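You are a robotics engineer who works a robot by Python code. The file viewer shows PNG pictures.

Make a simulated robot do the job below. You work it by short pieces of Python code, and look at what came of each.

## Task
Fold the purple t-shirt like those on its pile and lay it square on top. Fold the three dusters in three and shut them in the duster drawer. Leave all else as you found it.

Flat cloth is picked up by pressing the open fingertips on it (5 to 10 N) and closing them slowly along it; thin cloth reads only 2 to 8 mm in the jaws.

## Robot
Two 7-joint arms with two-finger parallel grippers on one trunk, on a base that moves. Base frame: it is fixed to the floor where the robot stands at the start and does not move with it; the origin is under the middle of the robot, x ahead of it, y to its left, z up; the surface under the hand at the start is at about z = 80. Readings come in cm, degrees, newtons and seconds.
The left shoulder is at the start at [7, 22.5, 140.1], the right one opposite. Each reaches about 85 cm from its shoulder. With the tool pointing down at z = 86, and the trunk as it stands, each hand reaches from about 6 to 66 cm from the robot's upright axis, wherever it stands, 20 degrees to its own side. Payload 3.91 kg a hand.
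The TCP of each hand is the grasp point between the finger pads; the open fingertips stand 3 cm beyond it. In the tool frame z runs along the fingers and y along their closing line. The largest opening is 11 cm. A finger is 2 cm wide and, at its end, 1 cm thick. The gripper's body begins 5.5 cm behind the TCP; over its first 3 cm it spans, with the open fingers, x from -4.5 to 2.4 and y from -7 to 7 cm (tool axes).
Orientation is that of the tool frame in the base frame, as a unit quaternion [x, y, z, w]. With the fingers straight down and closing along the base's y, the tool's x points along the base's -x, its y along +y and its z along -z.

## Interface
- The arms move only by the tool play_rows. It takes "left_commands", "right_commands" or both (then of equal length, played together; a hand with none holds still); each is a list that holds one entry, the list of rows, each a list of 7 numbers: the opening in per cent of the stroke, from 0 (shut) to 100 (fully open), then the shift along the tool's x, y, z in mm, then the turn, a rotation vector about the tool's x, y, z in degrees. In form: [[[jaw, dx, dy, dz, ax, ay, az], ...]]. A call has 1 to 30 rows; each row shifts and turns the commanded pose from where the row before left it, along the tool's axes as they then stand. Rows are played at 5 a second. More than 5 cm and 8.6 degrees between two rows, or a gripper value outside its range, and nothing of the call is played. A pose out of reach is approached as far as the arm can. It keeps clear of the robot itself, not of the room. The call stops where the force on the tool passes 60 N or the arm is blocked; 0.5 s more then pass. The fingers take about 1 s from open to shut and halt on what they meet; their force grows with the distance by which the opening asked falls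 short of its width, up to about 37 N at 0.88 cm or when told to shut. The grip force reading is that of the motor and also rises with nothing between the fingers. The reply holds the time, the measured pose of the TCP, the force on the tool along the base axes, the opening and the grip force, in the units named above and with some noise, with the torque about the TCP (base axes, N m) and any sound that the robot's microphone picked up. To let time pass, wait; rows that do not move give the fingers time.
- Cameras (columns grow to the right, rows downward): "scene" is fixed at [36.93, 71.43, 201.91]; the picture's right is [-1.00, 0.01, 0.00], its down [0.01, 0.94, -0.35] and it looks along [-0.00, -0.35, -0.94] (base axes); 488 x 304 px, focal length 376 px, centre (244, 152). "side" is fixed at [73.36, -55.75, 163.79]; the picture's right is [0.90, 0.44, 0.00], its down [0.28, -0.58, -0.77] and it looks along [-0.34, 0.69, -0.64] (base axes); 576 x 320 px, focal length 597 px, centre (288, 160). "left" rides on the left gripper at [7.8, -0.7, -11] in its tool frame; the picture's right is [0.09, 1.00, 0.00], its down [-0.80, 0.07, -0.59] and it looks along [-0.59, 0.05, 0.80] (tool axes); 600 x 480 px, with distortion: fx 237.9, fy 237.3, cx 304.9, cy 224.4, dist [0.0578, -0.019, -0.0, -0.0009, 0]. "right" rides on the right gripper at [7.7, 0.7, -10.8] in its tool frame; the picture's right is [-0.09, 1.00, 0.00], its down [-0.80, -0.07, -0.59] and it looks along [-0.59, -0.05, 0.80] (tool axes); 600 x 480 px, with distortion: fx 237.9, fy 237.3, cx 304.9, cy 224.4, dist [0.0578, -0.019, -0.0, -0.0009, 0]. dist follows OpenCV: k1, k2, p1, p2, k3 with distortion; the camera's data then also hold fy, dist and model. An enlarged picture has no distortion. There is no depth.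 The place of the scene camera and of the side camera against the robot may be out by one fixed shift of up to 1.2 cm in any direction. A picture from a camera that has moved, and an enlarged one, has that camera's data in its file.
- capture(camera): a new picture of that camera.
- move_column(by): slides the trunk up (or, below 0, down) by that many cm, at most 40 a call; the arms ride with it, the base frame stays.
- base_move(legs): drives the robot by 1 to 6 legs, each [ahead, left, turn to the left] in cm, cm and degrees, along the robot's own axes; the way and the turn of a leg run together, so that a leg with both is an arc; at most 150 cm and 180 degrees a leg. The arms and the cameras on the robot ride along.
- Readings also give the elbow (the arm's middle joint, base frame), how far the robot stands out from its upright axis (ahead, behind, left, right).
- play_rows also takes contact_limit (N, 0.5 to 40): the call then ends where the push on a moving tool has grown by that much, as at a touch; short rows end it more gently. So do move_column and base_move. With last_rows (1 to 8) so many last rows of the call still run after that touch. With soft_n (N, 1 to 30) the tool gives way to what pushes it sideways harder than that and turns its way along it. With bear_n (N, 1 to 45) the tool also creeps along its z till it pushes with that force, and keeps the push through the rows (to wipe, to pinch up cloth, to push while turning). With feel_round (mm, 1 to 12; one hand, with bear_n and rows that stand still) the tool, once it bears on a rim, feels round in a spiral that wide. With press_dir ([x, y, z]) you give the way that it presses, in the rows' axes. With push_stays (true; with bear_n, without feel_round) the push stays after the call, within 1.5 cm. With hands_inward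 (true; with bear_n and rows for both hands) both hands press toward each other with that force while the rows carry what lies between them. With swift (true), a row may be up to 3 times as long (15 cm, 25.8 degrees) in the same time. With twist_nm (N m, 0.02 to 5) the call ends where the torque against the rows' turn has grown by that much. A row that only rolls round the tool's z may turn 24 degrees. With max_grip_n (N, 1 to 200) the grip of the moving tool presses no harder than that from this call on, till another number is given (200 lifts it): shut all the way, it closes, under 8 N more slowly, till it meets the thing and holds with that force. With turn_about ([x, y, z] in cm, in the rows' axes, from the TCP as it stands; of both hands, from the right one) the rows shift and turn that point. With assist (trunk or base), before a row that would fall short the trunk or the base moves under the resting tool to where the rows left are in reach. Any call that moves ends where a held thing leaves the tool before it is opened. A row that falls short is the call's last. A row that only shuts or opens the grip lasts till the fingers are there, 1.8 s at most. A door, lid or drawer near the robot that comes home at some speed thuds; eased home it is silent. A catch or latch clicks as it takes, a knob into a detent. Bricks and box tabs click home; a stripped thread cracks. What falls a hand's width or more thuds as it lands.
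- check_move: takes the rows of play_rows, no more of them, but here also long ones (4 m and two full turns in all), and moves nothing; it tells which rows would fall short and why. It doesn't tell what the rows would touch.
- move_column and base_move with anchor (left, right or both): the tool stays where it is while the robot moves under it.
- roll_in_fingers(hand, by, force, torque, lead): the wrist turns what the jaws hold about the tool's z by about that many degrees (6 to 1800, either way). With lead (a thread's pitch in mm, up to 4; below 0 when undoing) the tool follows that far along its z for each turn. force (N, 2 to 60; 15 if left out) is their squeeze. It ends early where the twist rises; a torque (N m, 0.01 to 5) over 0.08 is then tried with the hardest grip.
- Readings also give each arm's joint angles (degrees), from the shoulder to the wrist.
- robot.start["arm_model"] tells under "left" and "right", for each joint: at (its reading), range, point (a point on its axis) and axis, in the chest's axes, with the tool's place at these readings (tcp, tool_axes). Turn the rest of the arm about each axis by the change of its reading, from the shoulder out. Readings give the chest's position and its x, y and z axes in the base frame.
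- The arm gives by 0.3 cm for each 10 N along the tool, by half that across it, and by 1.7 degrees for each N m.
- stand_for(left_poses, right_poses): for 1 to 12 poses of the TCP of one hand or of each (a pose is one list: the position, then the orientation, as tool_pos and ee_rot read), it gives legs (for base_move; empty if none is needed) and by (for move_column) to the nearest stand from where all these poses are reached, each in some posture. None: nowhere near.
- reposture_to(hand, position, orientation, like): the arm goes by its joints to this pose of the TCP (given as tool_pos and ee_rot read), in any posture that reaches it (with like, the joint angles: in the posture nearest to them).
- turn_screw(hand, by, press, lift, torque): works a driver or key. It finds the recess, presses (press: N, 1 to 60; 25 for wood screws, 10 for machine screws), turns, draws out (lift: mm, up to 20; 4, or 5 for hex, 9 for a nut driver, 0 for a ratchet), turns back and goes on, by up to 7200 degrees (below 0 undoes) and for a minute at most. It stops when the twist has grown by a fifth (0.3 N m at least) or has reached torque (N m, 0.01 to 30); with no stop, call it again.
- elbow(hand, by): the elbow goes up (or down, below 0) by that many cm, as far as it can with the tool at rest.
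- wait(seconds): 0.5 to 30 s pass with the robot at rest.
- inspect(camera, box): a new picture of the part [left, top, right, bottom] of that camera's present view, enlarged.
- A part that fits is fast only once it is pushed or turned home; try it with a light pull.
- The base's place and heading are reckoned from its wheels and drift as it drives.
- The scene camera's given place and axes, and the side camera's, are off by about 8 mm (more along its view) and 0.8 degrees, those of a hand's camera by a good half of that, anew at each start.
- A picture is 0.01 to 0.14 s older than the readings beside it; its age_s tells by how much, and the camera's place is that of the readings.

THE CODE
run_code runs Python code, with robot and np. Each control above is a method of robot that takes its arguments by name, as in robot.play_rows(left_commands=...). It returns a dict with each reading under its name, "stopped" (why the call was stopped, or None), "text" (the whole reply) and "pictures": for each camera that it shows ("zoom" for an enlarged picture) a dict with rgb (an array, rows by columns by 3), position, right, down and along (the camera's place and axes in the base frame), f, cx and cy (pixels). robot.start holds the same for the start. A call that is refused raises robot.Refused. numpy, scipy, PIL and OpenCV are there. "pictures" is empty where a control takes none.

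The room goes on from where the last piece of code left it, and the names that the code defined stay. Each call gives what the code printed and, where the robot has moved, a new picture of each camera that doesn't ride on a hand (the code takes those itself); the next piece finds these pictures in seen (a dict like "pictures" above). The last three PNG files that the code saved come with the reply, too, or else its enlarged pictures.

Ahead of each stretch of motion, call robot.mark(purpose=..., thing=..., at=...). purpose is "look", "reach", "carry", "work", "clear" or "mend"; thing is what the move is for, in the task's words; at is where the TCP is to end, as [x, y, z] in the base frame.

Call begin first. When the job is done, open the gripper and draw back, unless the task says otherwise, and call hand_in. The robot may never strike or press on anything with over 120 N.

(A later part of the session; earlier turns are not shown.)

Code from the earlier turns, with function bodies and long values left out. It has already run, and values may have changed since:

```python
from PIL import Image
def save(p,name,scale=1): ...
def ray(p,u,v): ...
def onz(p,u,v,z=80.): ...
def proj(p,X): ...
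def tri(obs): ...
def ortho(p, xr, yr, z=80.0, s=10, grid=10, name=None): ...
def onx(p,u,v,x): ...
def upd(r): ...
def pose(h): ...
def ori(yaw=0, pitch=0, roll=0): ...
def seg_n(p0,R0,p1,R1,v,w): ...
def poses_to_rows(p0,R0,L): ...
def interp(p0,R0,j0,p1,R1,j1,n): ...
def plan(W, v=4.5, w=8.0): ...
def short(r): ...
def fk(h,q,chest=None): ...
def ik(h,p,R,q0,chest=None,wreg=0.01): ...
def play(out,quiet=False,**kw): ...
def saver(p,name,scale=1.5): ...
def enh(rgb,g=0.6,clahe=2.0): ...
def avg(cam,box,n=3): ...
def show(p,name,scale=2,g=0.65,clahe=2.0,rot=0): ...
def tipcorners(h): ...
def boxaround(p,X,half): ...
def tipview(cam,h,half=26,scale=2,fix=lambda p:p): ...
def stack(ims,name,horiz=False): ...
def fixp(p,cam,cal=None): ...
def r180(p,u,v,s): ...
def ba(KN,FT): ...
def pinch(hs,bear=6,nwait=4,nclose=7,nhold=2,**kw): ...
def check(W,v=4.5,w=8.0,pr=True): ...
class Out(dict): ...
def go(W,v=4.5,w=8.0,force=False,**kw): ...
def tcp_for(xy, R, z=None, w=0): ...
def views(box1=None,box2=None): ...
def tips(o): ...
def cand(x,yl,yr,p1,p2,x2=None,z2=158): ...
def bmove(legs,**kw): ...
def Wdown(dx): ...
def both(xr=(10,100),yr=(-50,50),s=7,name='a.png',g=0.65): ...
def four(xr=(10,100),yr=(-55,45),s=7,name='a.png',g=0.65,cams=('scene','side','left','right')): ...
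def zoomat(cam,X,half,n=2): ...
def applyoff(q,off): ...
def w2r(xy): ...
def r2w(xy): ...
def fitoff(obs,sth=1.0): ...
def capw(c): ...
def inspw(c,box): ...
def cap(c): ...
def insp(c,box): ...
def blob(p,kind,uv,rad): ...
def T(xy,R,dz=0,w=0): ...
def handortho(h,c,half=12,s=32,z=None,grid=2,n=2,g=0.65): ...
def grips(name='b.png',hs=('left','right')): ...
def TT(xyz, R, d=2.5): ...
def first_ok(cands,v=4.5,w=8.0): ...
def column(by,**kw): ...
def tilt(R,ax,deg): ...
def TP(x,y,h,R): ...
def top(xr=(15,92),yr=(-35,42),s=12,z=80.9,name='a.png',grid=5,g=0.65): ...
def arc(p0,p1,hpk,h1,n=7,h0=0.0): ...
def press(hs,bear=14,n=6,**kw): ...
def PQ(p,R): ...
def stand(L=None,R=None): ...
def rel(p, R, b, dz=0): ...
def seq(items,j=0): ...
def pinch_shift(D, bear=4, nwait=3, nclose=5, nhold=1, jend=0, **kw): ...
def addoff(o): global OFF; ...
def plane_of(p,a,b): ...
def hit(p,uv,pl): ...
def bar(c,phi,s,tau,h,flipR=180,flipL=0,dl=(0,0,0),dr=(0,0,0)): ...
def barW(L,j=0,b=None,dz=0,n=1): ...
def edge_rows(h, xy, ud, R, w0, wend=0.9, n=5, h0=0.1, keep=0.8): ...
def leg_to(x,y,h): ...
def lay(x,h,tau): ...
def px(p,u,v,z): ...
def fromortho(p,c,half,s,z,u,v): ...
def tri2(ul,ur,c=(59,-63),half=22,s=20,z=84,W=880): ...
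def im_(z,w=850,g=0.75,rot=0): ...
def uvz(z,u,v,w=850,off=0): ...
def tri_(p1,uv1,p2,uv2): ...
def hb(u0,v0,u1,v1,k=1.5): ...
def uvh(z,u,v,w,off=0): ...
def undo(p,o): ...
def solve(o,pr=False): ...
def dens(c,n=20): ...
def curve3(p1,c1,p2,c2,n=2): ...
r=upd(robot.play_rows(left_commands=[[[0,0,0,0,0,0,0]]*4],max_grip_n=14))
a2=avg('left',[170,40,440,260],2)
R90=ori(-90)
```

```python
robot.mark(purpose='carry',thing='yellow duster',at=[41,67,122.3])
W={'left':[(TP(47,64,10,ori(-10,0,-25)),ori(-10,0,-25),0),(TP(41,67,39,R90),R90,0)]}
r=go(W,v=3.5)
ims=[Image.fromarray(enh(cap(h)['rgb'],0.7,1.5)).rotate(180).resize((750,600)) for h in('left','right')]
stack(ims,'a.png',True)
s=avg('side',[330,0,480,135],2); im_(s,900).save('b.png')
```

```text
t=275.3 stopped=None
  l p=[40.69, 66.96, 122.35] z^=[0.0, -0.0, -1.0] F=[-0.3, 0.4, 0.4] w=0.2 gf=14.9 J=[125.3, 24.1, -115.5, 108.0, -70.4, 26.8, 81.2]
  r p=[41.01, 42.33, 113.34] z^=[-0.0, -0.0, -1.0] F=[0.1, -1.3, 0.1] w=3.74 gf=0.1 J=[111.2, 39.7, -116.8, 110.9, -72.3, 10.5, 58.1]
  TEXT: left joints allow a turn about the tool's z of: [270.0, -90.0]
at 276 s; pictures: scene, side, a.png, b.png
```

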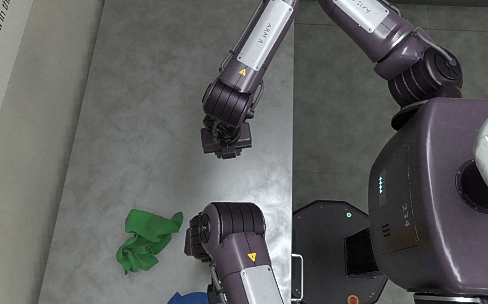

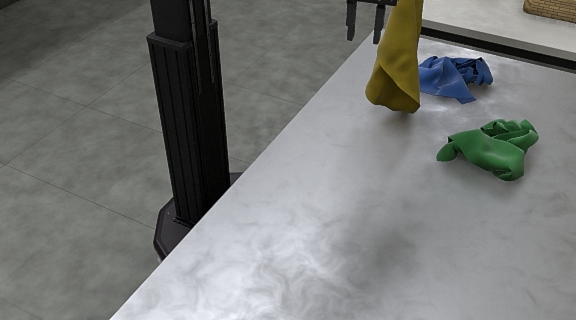

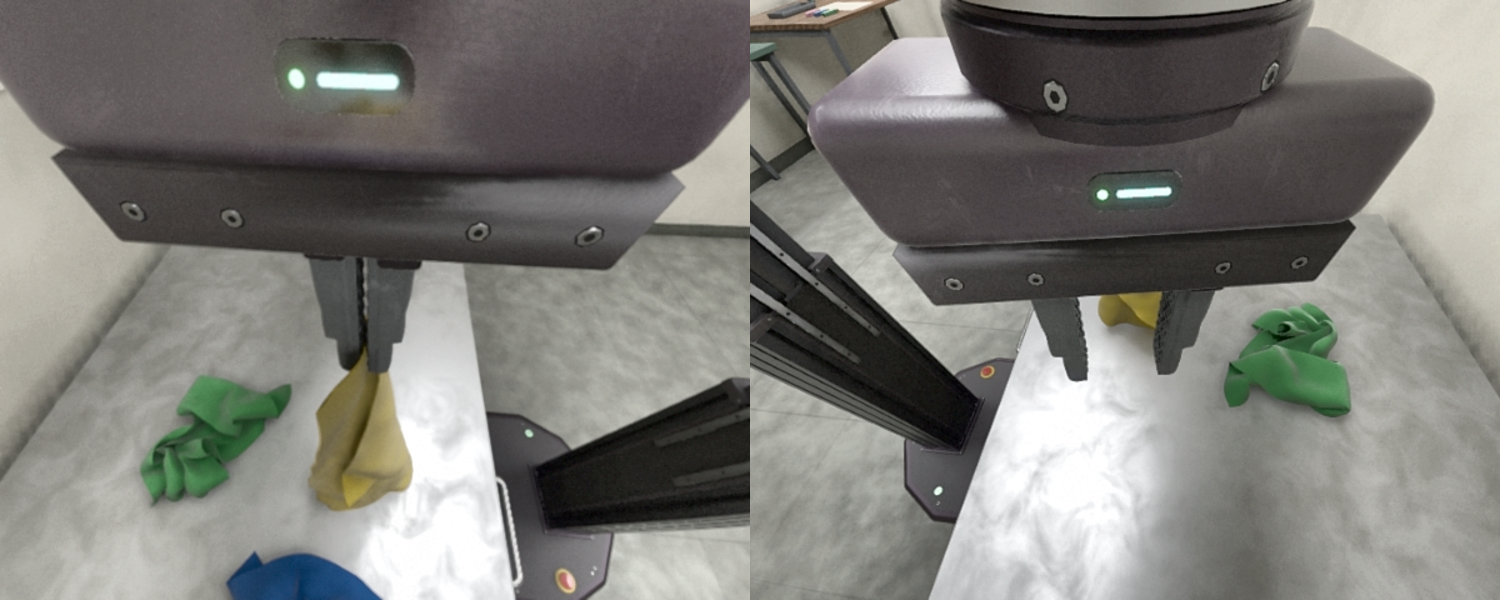

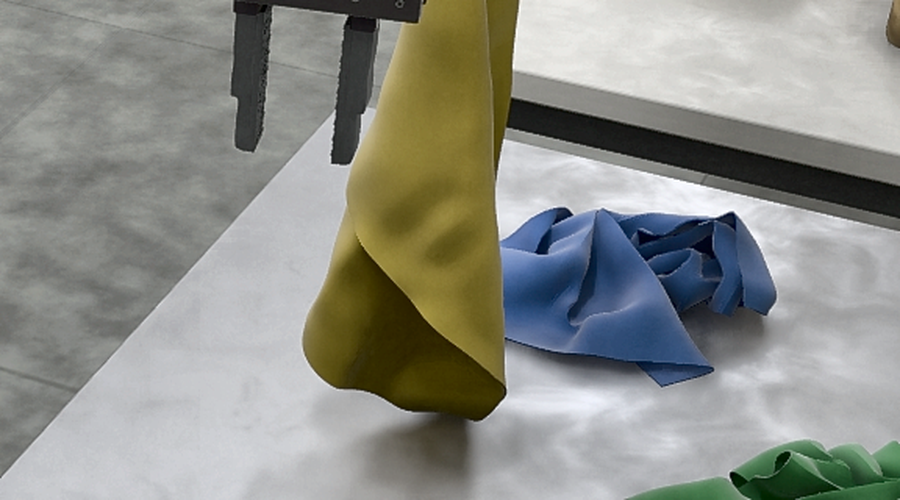

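```python
robot.mark(purpose='carry',thing='yellow duster',at=[41,9,122.3])
r=bmove([leg_to(-3.6,0.5,0)])
s=zoomat('side',[41,9,101],125,3); sc=zoomat('scene',[41,9,100],50,3)
l=avg('left',hb(330,380,560,660),3)
stack([im_(s,900,0.6),im_(l,700,0.6,180)],'a.png',True); im_(sc,800,0.6).save('b.png')
```

```text
t=279.7 stopped=None
  l p=[40.97, 9.18, 122.31] z^=[0.0, -0.0, -1.0] F=[0.7, 0.4, 2.5] w=0.2 gf=14.9 J=[125.3, 24.1, -115.5, 108.1, -70.4, 26.8, 81.2]
  r p=[41.22, -15.45, 113.36] z^=[-0.0, -0.0, -1.0] F=[-0.6, -1.1, 0.4] w=3.74 gf=0.1 J=[111.2, 39.6, -116.8, 110.9, -72.3, 10.5, 58.1]
  base [-3.76, 1.15, 0.4] chest [-2.99, 1.1, 140.15]
at 280 s; pictures: scene, side, a.png, b.png
```

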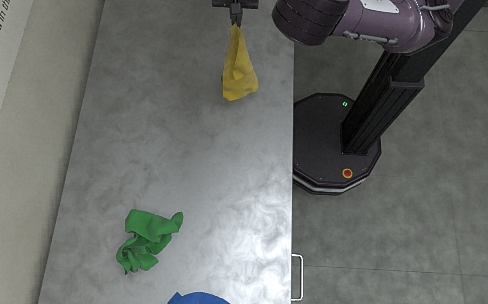

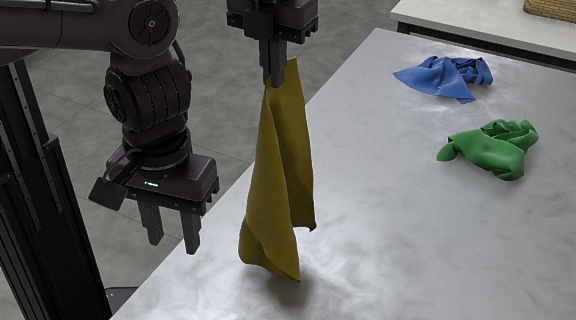

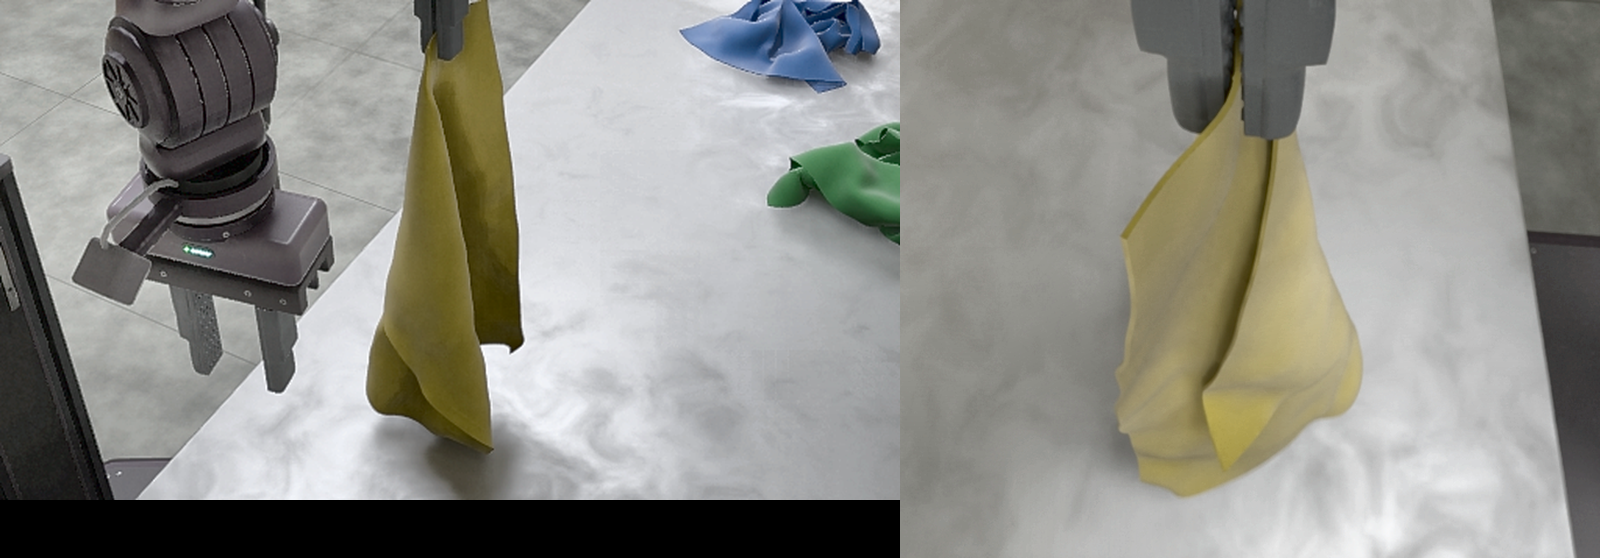

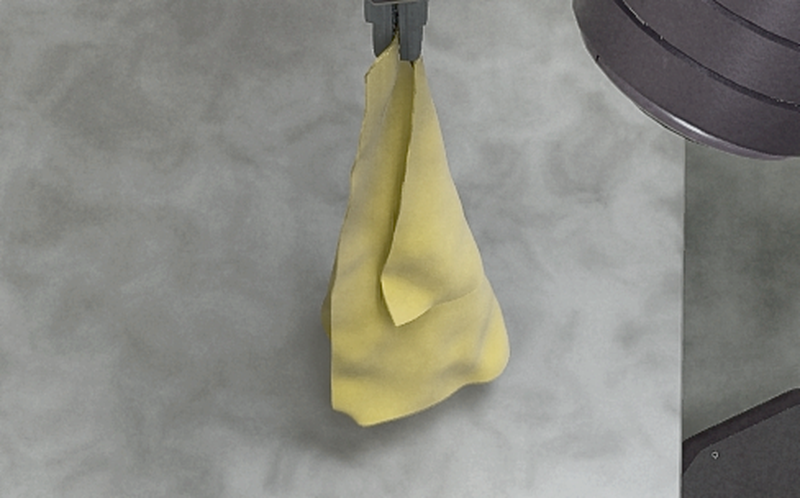

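```python
def refit(hs=('left',),cams=('side','scene')):
    ims=[];info=[]
    for c in cams:
        for h in hs:
            im,z,T_=tipview(c,h,26,2); ims.append(im); info.append((z,T_))
    stack(ims,'c.png',True); return info
info=refit(('left',),('side','scene'))
for nm,u1,u2 in[('P',(1225,470),(398,325)),('k',(1205,393),(382,280)),('A',(1125,237),(366,77)),('Q',(1185,495),(362,425)),('k2',(1258,400),(435,303))]:
    print(nm,[np.round(x,2) for x in tri([(l,)+uvh(l,*u1,700,900),(sc,)+uvz(sc,*u2,800)])])
print('Q',[np.round(x,2) for x in tri([(s,)+uvz(s,512,352,900),(sc,)+uvz(sc,362,425,800)])])
print(curve3(l,[uvh(l,*q,700,900) for q in[(1275,145),(1262,250),(1240,320),(1215,375),(1203,395),(1225,470)]],sc,[uvz(sc,*q,800) for q in[(415,55),(411,140),(400,190),(393,245),(382,280),(398,325)]]).round(1))
```

```text
side left [[[541.0, 364.0], [627.0, 280.0], [705.0, 303.0], [619.0, 387.0]], [[525.0, 359.0], [612.0, 276.0], [535.0, 254.0], [447.0, 336.0]]]
scene left [[[487.0, 253.0], [481.0, 326.0], [437.0, 325.0], [442.0, 251.0]], [[495.0, 253.0], [490.0, 327.0], [535.0, 328.0], [539.0, 255.0]]]
P [array([ 41.09,  14.6 , 100.31]), array([0.3, 0.3])]
k [array([ 42.11,  12.27, 101.64]), array([0.25, 0.25])]
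A [array([ 42.  ,  13.64, 123.  ]), array([0.21, 0.21])]
Q [array([43.71, 14.99, 87.59]), array([0.13, 0.13])]
k2 [array([39.5 , 11.79, 98.28]), array([0.83, 0.83])]
Q [array([43.94, 14.29, 86.05]), array([0.26, 0.26])]
[[4.020e+01 5.100e+00 1.088e+02 0.000e+00]
 [4.040e+01 6.600e+00 1.074e+02 0.000e+00]
 [4.050e+01 8.800e+00 1.084e+02 0.000e+00]
 [4.080e+01 9.600e+00 1.070e+02 0.000e+00]
 [4.120e+01 9.800e+00 1.029e+02 0.000e+00]
 [4.170e+01 1.030e+01 1.003e+02 0.000e+00]
 [4.210e+01 1.140e+01 1.001e+02 2.000e-01]
 [4.210e+01 1.190e+01 1.010e+02 4.000e-01]
 [4.210e+01 1.240e+01 1.018e+02 6.000e-01]
 [4.170e+01 1.380e+01 1.042e+02 1.000e-01]
 [4.110e+01 1.520e+01 1.085e+02 0.000e+00]]
at 283 s; pictures: none, as the robot has not moved
```

View c.png

```text
The path c.png is not an absolute path, it should start with `/`. Maybe you meant /c.png?
```

```python
import os; print(os.getcwd())
for (x,y,hz) in [(41,9,39),(46,5,39),(46,0,39),(46,9,35)]:
  for yaw in (0,20,45,70):
    Rl=ori(yaw); Rm=ori((yaw-90)/2)
    W={'left':[(TP((41+x)/2,(9+y)/2,(39+hz)/2,Rm),Rm,0),(TP(x,y,hz,Rl),Rl,0)]}
    print(x,y,hz,yaw,check(W,pr=False))
```

```text
/workdir/runs/start0
41 9 39 0 True
41 9 39 20 False
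41 9 39 45 False
41 9 39 70 False
46 5 39 0 True
46 5 39 20 False
46 5 39 45 False
46 5 39 70 False
46 0 39 0 True
46 0 39 20 False
46 0 39 45 False
46 0 39 70 False
46 9 35 0 True
46 9 35 20 False
46 9 35 45 False
46 9 35 70 False
at 283 s; pictures: scene, side
```

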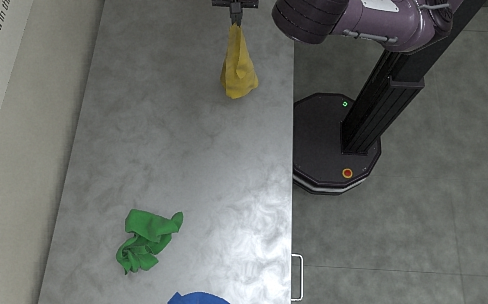

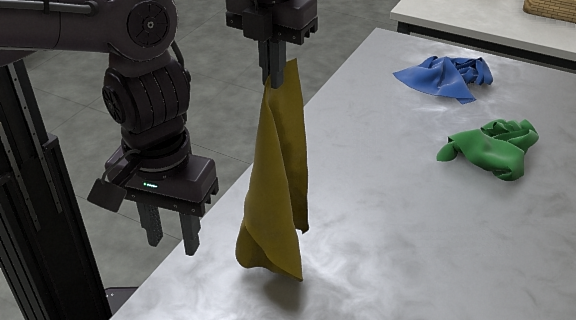

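```python
def TZ(X,R,back=0):  # TCP for fingertip centre at X, drawn back along the tool
    return np.array(X,float)-R.apply([0,0,3.0+back])
Rl0=ori(0); Rlm=ori(-45)
for (xl,yl_) in [(50,0),(52,2),(50,-3)]:
  for hd,pt in [(25,70),(10,75),(40,70)]:
    Rr=ori(hd,pt); G_=[xl-2.0,yl_+0.5,101]
    Rrm=ori((90+hd)/2,pt/2)
    W={'left':[(TP(44,7,39,Rlm),Rlm,0),(TP(xl,yl_,39,Rl0),Rl0,0),None,(TP(46,8,36,Rlm),Rlm,0),(TP(42,11,33,R90),R90,0)],
       'right':[([33,-17,111],Rrm,40),(TZ(G_,Rr,12),Rr,40),(TZ(G_,Rr,0),Rr,40),(TP(44,-7,27,Rrm),Rrm,0),(TP(42,-10,33,ori(90)),ori(90),0)]}
    print(xl,yl_,hd,pt,end=' '); check(W)
```

```text
50 0 25 70 CHECK: every row is in reach
50 0 10 75 CHECK: every row is in reach
50 0 40 70 CHECK: every row is in reach
52 2 25 70 CHECK: every row is in reach
52 2 10 75 CHECK: every row is in reach
52 2 40 70 CHECK: every row is in reach
50 -3 25 70 CHECK: every row is in reach
50 -3 10 75 CHECK: every row is in reach
50 -3 40 70 CHECK: every row is in reach
at 283 s; pictures: scene, side
```

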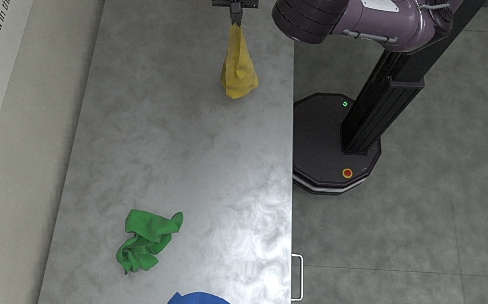

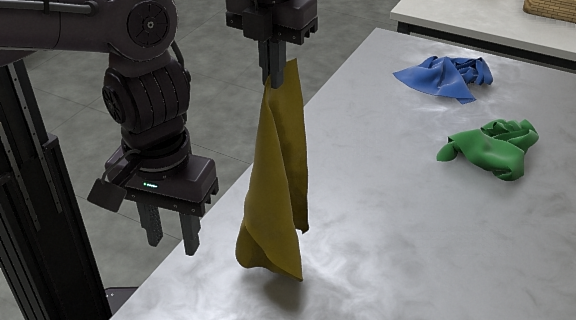

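```python
xl,yl_=51,4
Rr=ori(15,72); Rrm=ori(52,36); G_=[xl-2.5,yl_+0.3,99]
W={'left':[(TP(46,7,39,Rlm),Rlm,0),(TP(xl,yl_,39,Rl0),Rl0,0),(TP(xl,yl_,37,Rl0),Rl0,0,2)],
   'right':[([34,-12,110],Rrm,40),(TZ(G_,Rr,13),Rr,40),(TZ(G_,Rr,12),Rr,40)]}
robot.mark(purpose='reach',thing='yellow duster',at=TZ(G_,Rr,12).round(1).tolist())
r=go(W,w=7)
s=zoomat('side',[49,4,99],90,3); sc=zoomat('scene',[49,4,99],45,3); rr=avg('right',[120,0,480,270],3); l=avg('left',hb(330,380,560,660),3)
stack([im_(s,900,0.6),im_(sc,800,0.6)],'a.png',True); stack([im_(rr,1000,0.6,180),im_(l,700,0.6,180)],'b.png',True)
```

```text
t=287.6 stopped=None
  l p=[51.15, 3.81, 120.28] z^=[-0.0, -0.0, -1.0] F=[0.0, -0.1, 0.4] w=0.2 gf=15.5 J=[116.3, 5.8, -119.3, 75.2, -71.0, 31.8, 157.7]
  r p=[34.93, 0.43, 103.54] z^=[0.92, 0.24, -0.31] F=[-1.3, 1.9, -1.3] w=4.44 gf=0.0 J=[23.9, 29.0, -103.4, 111.5, 79.2, -33.5, 15.1]
  TEXT: left joints allow a turn about the tool's z of: [350.0, -20.0] | right joints allow a turn about the tool's z of: [190.0, -190.0]
at 288 s; pictures: scene, side, a.png, b.png
```

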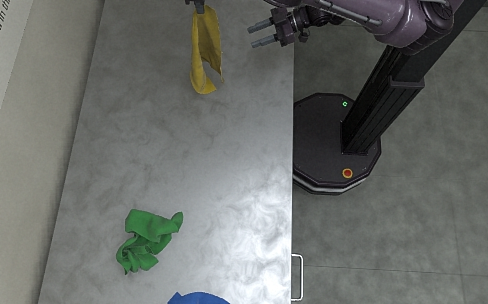

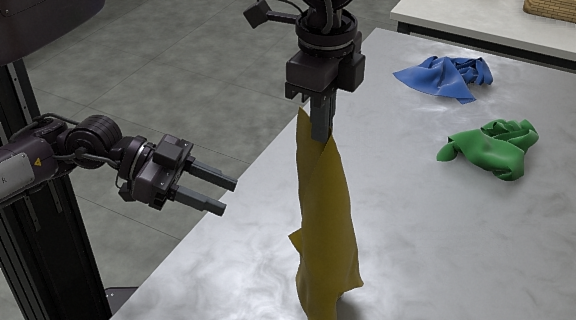

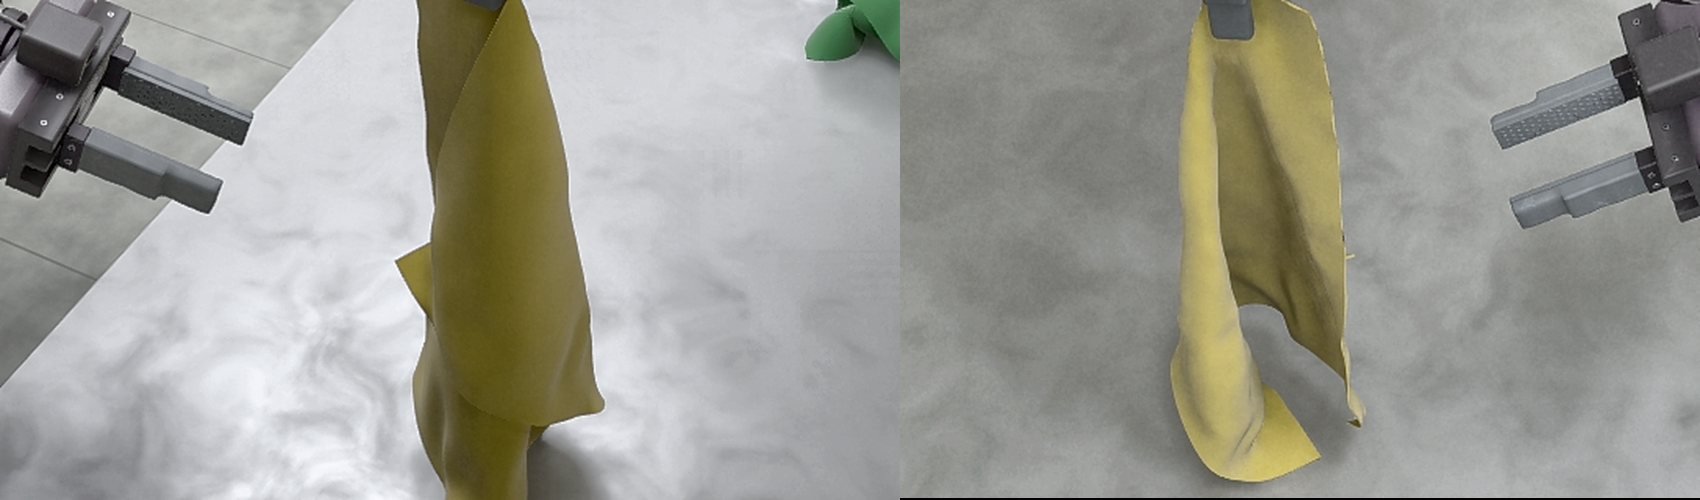

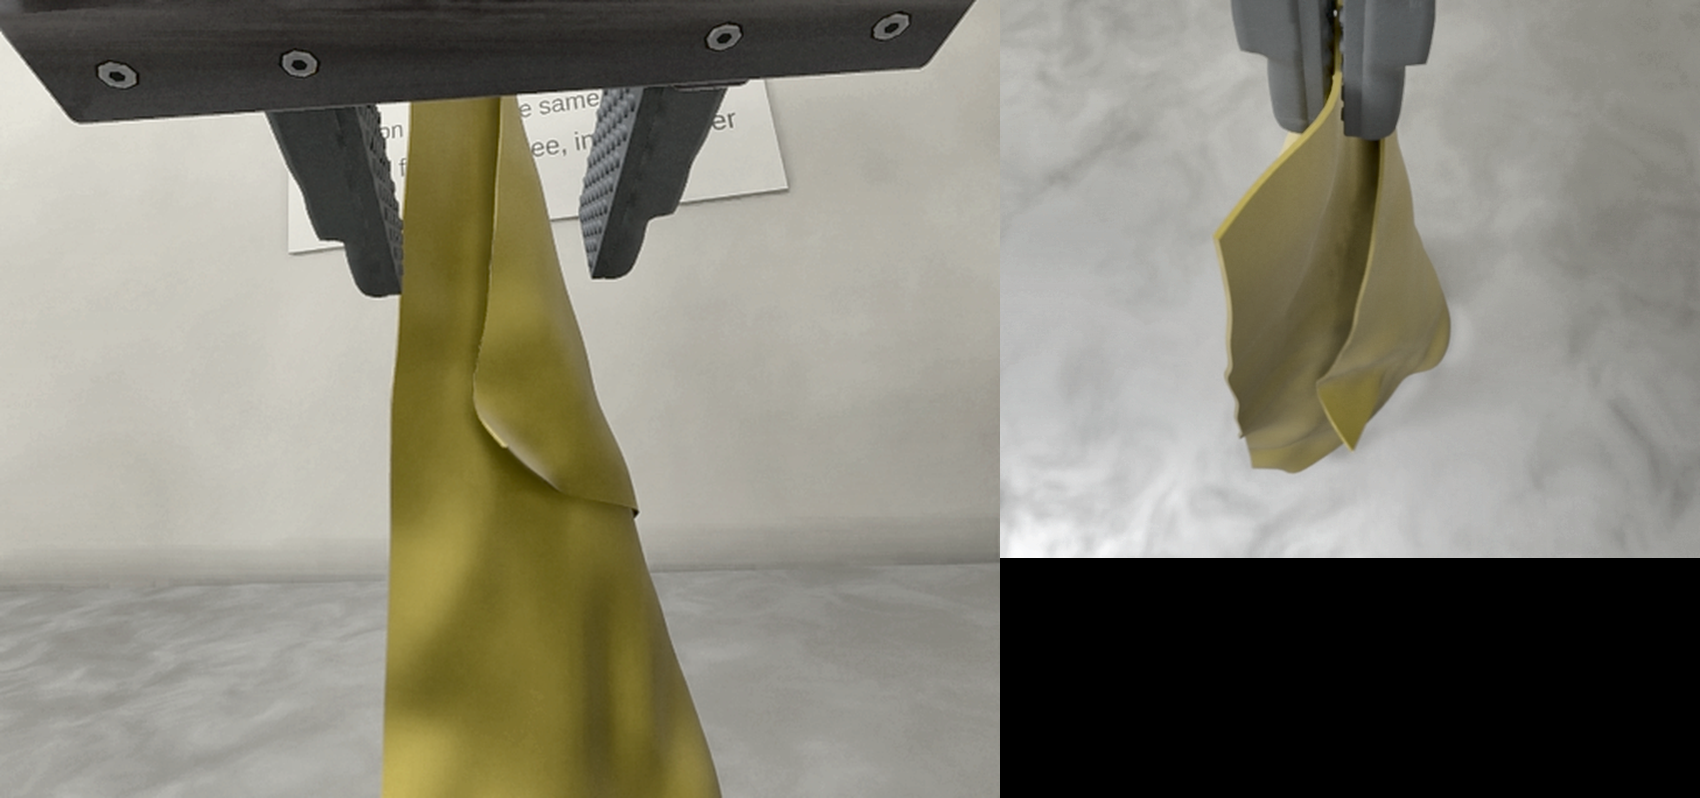

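```python
rr=avg('right',[120,0,480,270],2); l=avg('left',hb(330,380,560,660),2)
stack([im_(rr,1000,0.6,180),im_(l,700,0.6,180)],'b.png',True)
R_=lambda *q:uvh(rr,*q,1000); L_=lambda *q:uvh(l,*q,700,1000)
print('P',[np.round(x,2) for x in tri([(rr,)+R_(503,446),(l,)+L_(1353,450),(s,)+uvz(s,396,261,900),(sc,)+uvz(sc,1354,257,800,900)])])
print('P',[np.round(x,2) for x in tri([(rr,)+R_(503,446),(l,)+L_(1353,450)])])
print(curve3(rr,[R_(*q) for q in[(500,100),(493,250),(485,330),(475,385),(482,418),(503,446)]],l,[L_(*q) for q in[(1381,140),(1374,220),(1358,290),(1352,335),(1335,372),(1320,385),(1330,412),(1353,450)]]).round(1))
print(curve3(rr,[R_(*q) for q in[(503,446),(530,472),(560,490),(600,504),(637,514)]],l,[L_(*q) for q in[(1353,450),(1368,418),(1385,396),(1405,378),(1440,368),(1450,330)]]).round(1))
print(curve3(rr,[R_(*q) for q in[(408,110),(403,250),(393,400),(388,600),(385,790)]],l,[L_(*q) for q in[(1218,238),(1228,310),(1226,372),(1238,405),(1242,437),(1252,467)]],1).round(1))
```

```text
P [array([46.22,  3.28, 97.33]), array([0.19, 0.37, 0.13, 0.19])]
P [array([46.55,  3.34, 97.23]), array([0.18, 0.18])]
[[5.010e+01 3.100e+00 1.112e+02 0.000e+00]
 [4.900e+01 3.400e+00 1.075e+02 0.000e+00]
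 [4.600e+01 3.200e+00 1.038e+02 0.000e+00]
 [4.840e+01 4.000e+00 1.027e+02 0.000e+00]
 [4.720e+01 4.000e+00 1.011e+02 0.000e+00]
 [4.820e+01 4.500e+00 1.002e+02 0.000e+00]
 [4.850e+01 4.700e+00 9.920e+01 2.000e-01]
 [4.860e+01 4.700e+00 9.860e+01 1.000e-01]
 [4.870e+01 4.700e+00 9.800e+01 1.000e-01]
 [4.770e+01 4.100e+00 9.760e+01 0.000e+00]
 [4.720e+01 3.700e+00 9.720e+01 0.000e+00]]
[[46.5  3.3 97.2  0.4]
 [46.7  3.1 96.8  0. ]
 [47.4  2.8 96.3  0. ]
 [48.1  2.5 95.9  0. ]
 [48.7  2.1 95.5  0. ]
 [49.3  1.5 95.1  0. ]
 [49.8  0.9 94.8  0. ]
 [50.1  0.2 94.5  0. ]
 [50.3 -0.4 94.3  0. ]]
[[ 45.1   5.8 109.3   0. ]
 [ 49.    7.6 104.8   0. ]
 [ 46.8   7.5  99.    0. ]
 [ 46.1   7.7  92.9   0. ]
 [ 54.   11.3  84.1   0. ]]
at 290 s; pictures: b.png
```

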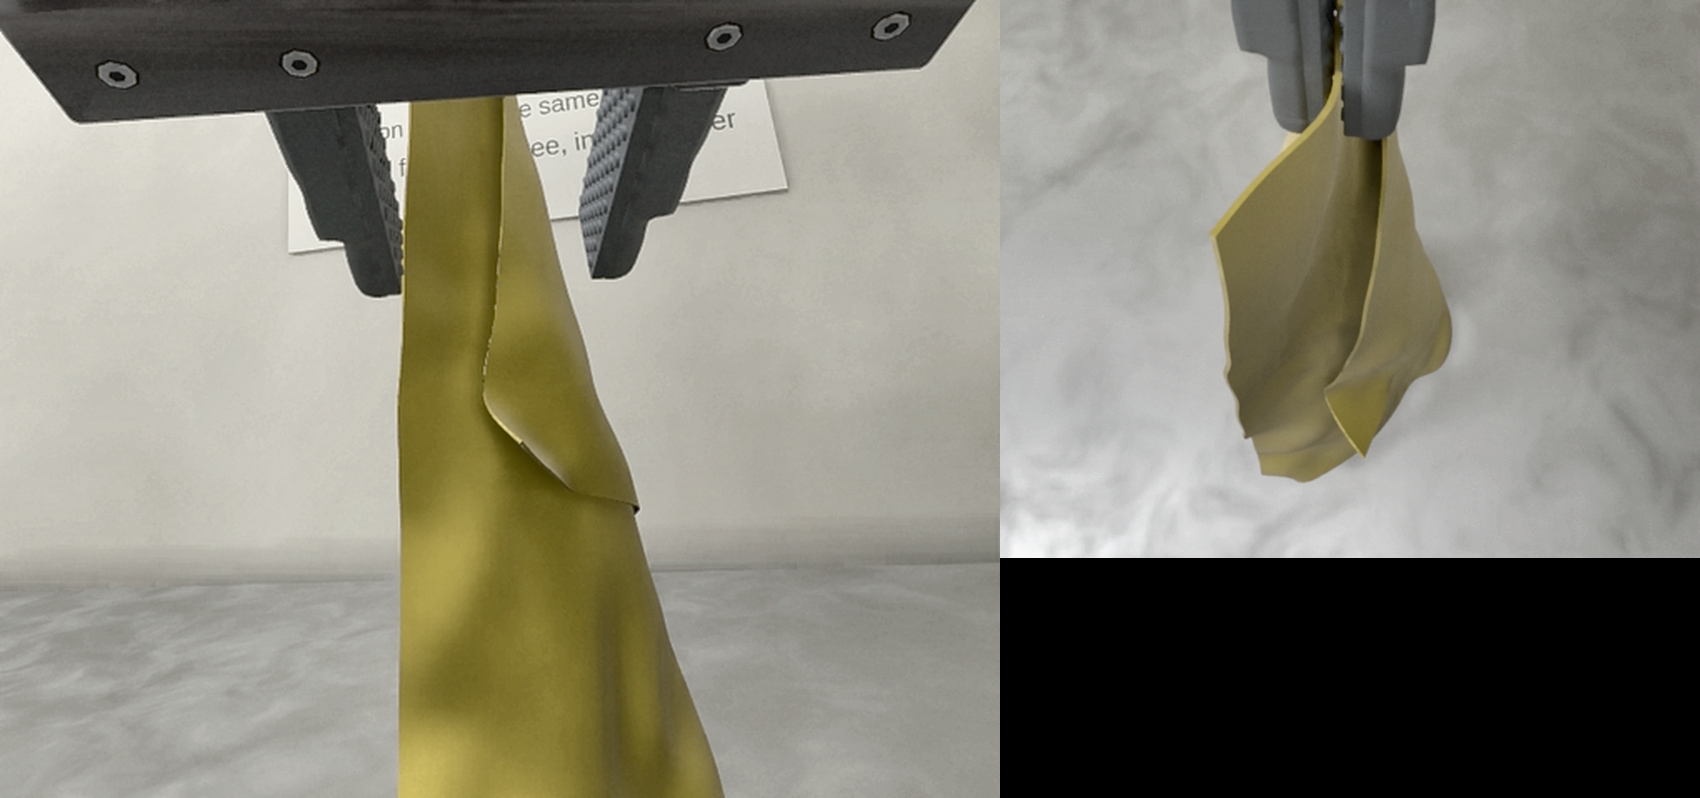

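```python
Rg=ori(-8,82); G_=np.array([50.5,3.6,99.7])
W={'right':[(TZ(G_,Rg,6.5),Rg,32),(TZ(G_,Rg,0),Rg,32,4)]}
robot.mark(purpose='reach',thing='yellow duster',at=TZ(G_,Rg).round(1).tolist())
r=go(W,v=3)
def both(name='b.png'):
    global rr,l
    rr=avg('right',[170,40,440,260],2); l=avg('left',hb(330,380,560,660),2)
    stack([im_(rr,900,0.6,180),im_(l,800,0.6,180)],name,True)
both()
```

```text
t=292.5 stopped=None
  l p=[51.13, 3.91, 120.33] z^=[0.0, -0.0, -1.0] F=[0.7, 1.3, 1.0] w=0.2 gf=14.8 J=[116.4, 5.9, -119.2, 75.3, -71.1, 31.8, 157.7]
  r p=[47.47, 4.07, 100.13] z^=[0.98, -0.13, -0.13] F=[-0.2, 0.5, 1.0] w=3.54 gf=0.1 J=[8.4, -4.8, -64.8, 69.5, 70.0, -8.7, 13.9]
  TEXT: right joints allow a turn about the tool's z of: [30.0, -200.0]
at 293 s; pictures: scene, side, b.png
```

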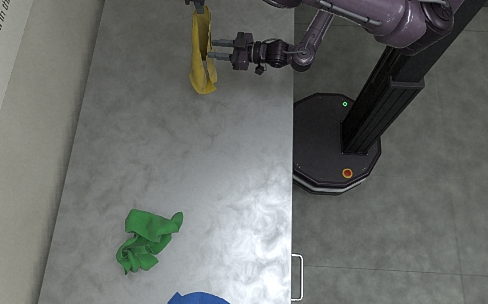

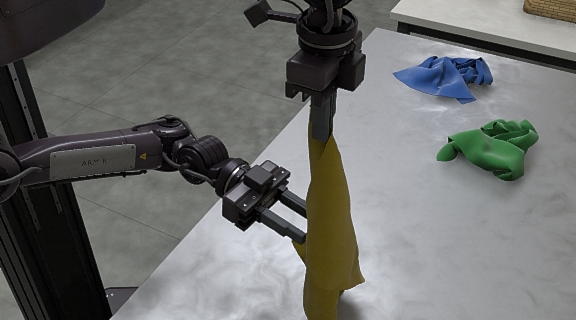

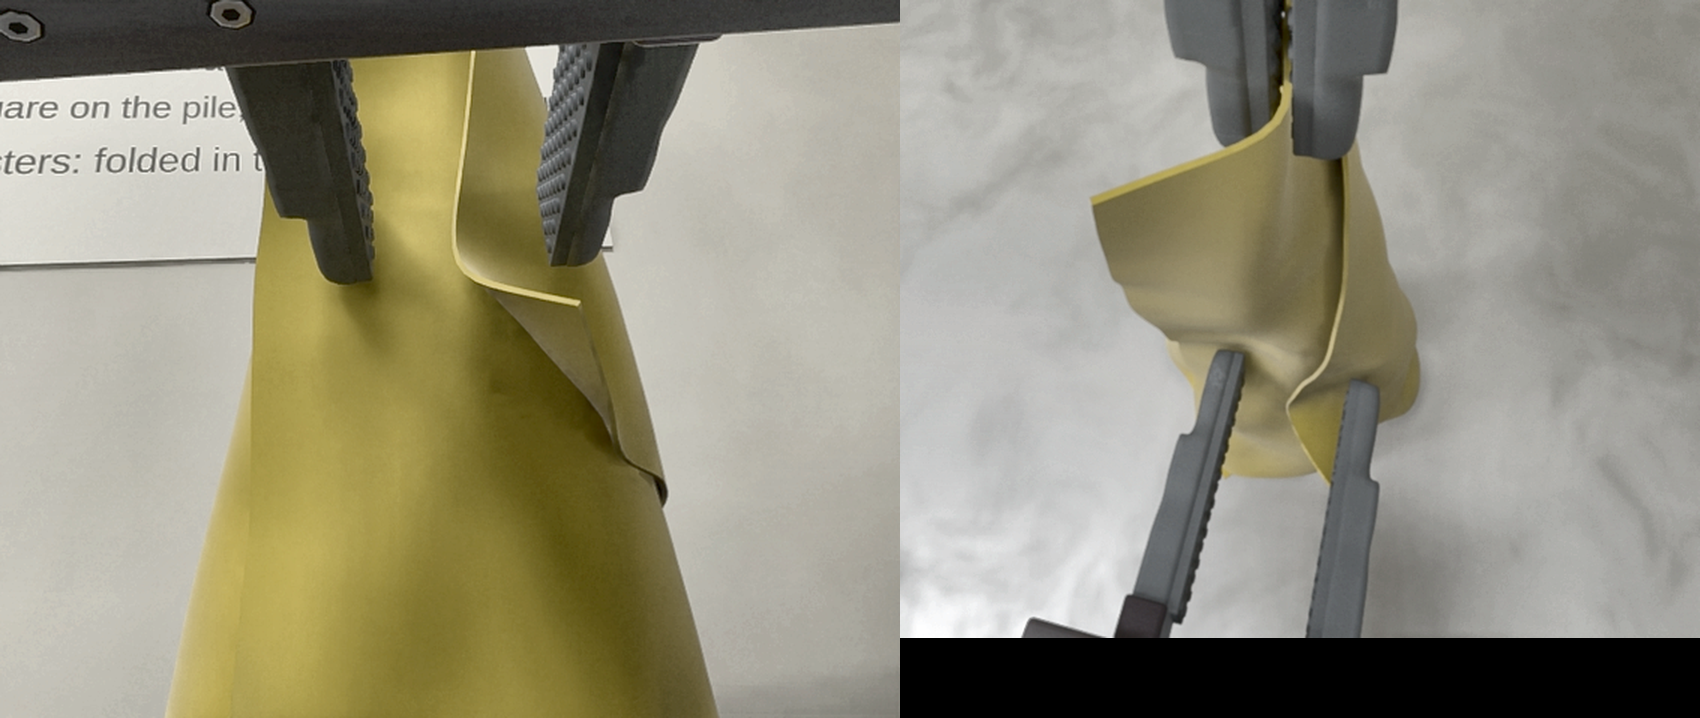

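```python
r=pinch_shift({'right':(0.9,-0.4,0)},bear=0,nwait=0,nclose=5,nhold=7,max_grip_n=14)
both()
```

```text
t=298.0 stopped=None
  l p=[51.16, 3.93, 120.32] z^=[-0.0, -0.0, -1.0] F=[0.9, 1.1, 1.1] w=0.2 gf=15.2 J=[116.4, 5.9, -119.3, 75.3, -71.1, 31.8, 157.7]
  r p=[48.45, 3.65, 100.19] z^=[0.98, -0.13, -0.14] F=[0.4, -0.2, -1.3] w=0.31 gf=15.1 J=[9.2, -4.5, -63.8, 69.2, 68.8, -9.2, 14.0]
  TEXT: right joints allow a turn about the tool's z of: [30.0, -200.0]
at 298 s; pictures: scene, side, b.png
```

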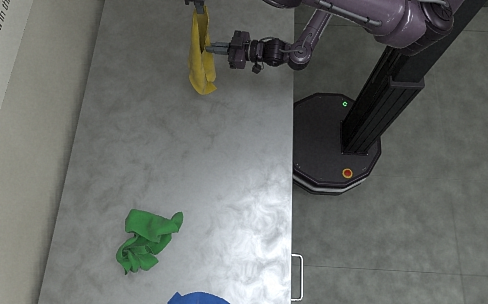

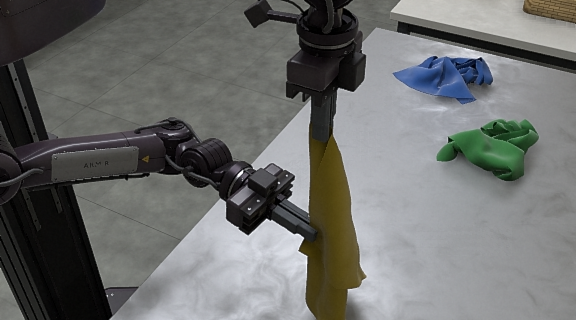

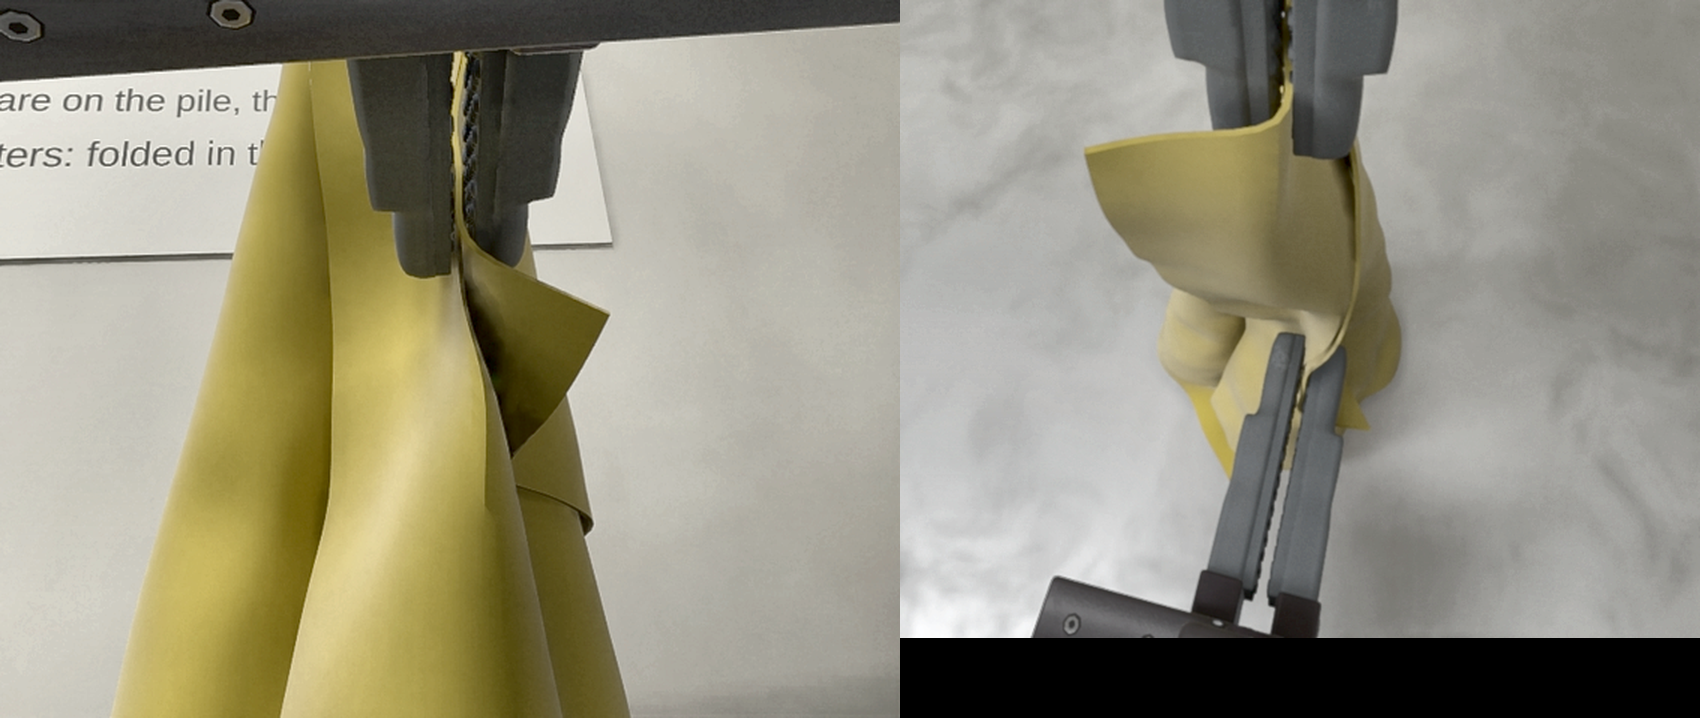

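```python
a=avg('right',[262,130,342,210],3); b=avg('left',hb(400,470,500,580),3)
stack([im_(a,850,0.6,180),im_(b,780,0.6,180)],'a.png',True)
```

```text
at 298 s; pictures: a.png
```

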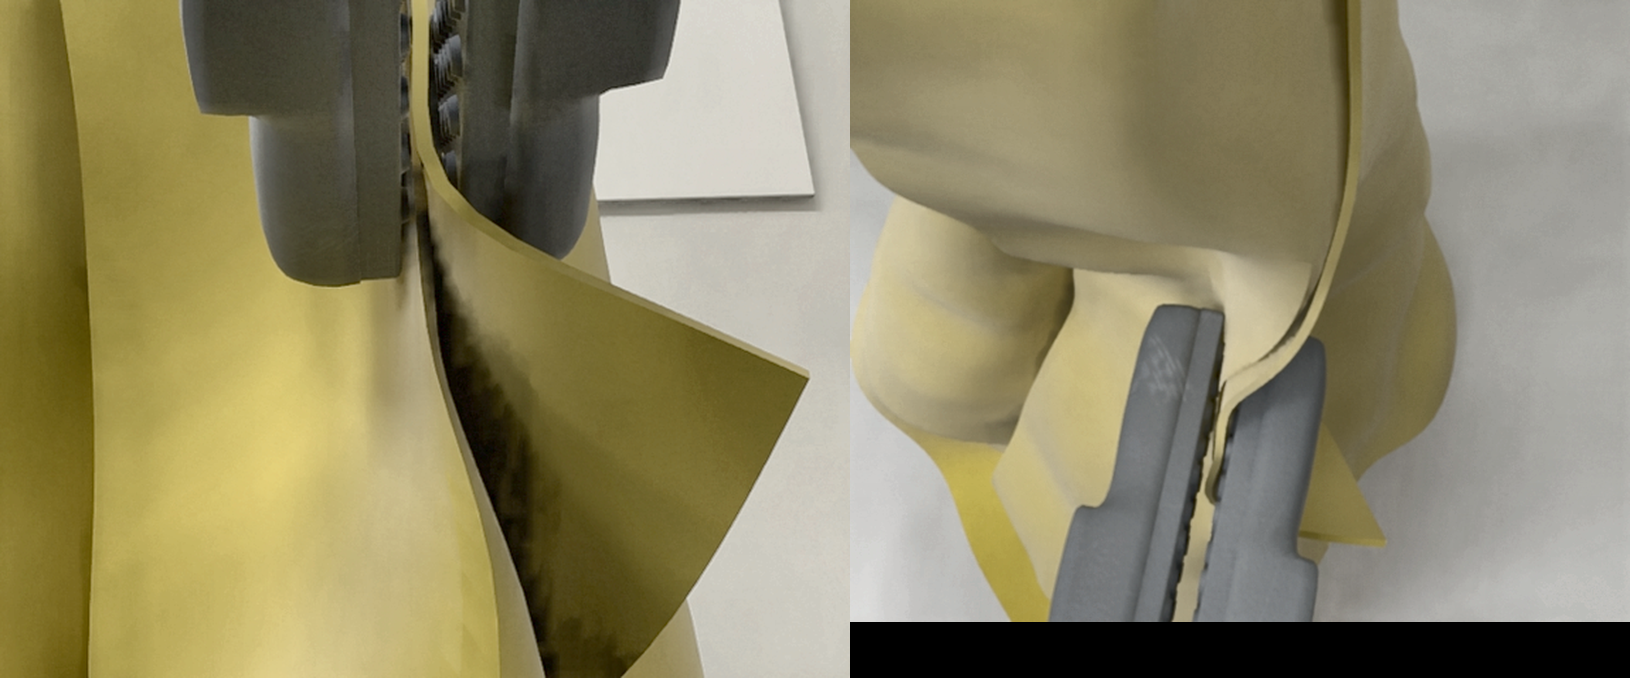

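```python
p,Rc=pose('right')
robot.mark(purpose='mend',thing='yellow duster',at=(p+[-0.9,0,0]).round(1).tolist())
r=go({'right':[(p,Rc,16,2),(p+[-0.9,0,0],Rc,16,3)]})
a=avg('right',[242,110,362,230],2); b=avg('left',hb(380,450,520,600),2)
stack([im_(a,800,0.6,180),im_(b,750,0.6,180)],'a.png',True)
```

```text
t=300.1 stopped=None
  l p=[51.16, 3.94, 120.32] z^=[-0.0, -0.0, -1.0] F=[0.8, 1.4, 1.1] w=0.2 gf=14.4 J=[116.4, 5.9, -119.3, 75.2, -71.1, 31.8, 157.7]
  r p=[47.56, 3.61, 100.15] z^=[0.98, -0.13, -0.14] F=[1.9, -0.3, 0.2] w=1.8 gf=0.0 J=[8.0, -4.0, -64.2, 70.7, 69.5, -8.9, 13.8]
  TEXT: right joints allow a turn about the tool's z of: [40.0, -200.0]
at 300 s; pictures: scene, side, a.png
```

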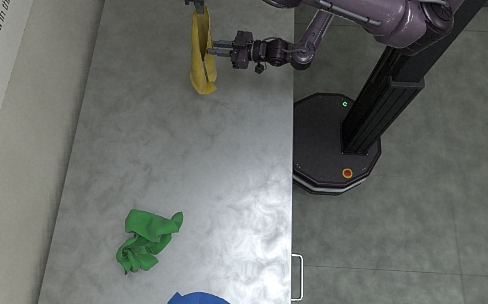

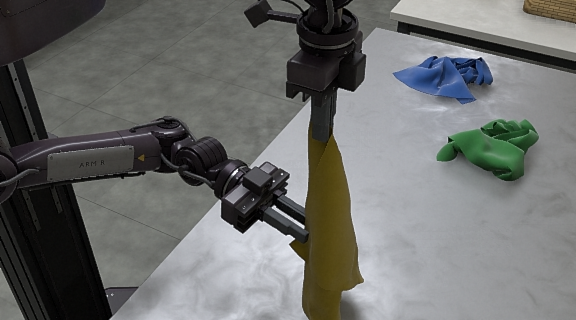

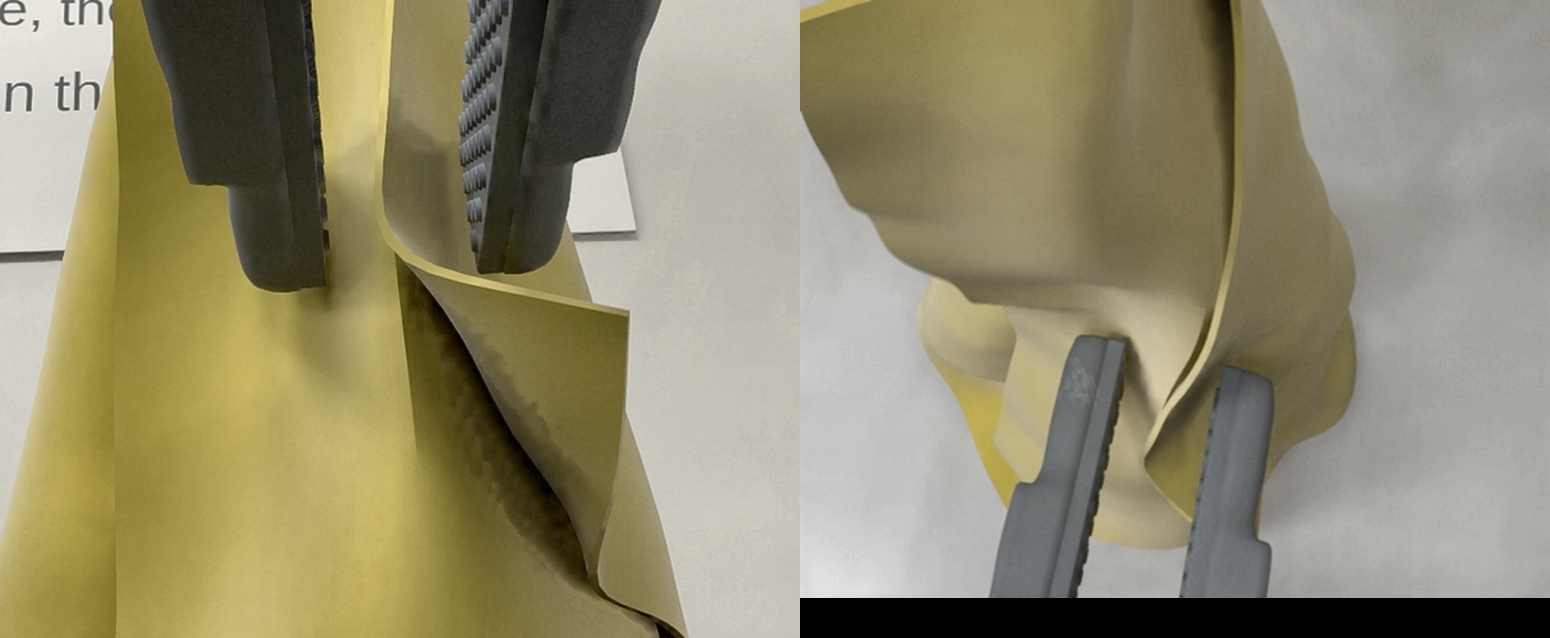

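```python
Rg2=tilt(ori(-3,84),ori(-3,84).apply([0,0,1]),-35); print(Rg2.apply([0,1,0]).round(2))
G2=np.array([47.6,3.4,98.2])
robot.mark(purpose='mend',thing='yellow duster',at=TZ(G2,Rg2).round(1).tolist())
p,Rc=pose('right')
r=go({'right':[(p+[-1.8,0.1,0],Rc,32,3),(TZ(G2,Rg2),Rg2,32,3)]})
a=avg('right',[222,80,382,240],2); b=avg('left',hb(370,440,530,620),2)
stack([im_(a,800,0.6,180),im_(b,720,0.6,180)],'a.png',True)
```

```text
[-0.02  0.82 -0.57]
t=302.2 stopped=None
  l p=[51.15, 3.91, 120.31] z^=[-0.0, -0.0, -1.0] F=[0.8, 1.3, 1.0] w=0.2 gf=14.9 J=[116.3, 5.9, -119.3, 75.2, -71.0, 31.8, 157.7]
  r p=[44.59, 3.57, 98.59] z^=[0.99, -0.06, -0.1] F=[1.3, 1.8, 0.4] w=3.5 gf=0.0 J=[9.2, 1.6, -73.9, 71.1, 73.0, -10.0, -15.4]
  TEXT: right joints allow a turn about the tool's z of: [130.0, -160.0]
at 302 s; pictures: scene, side, a.png
```

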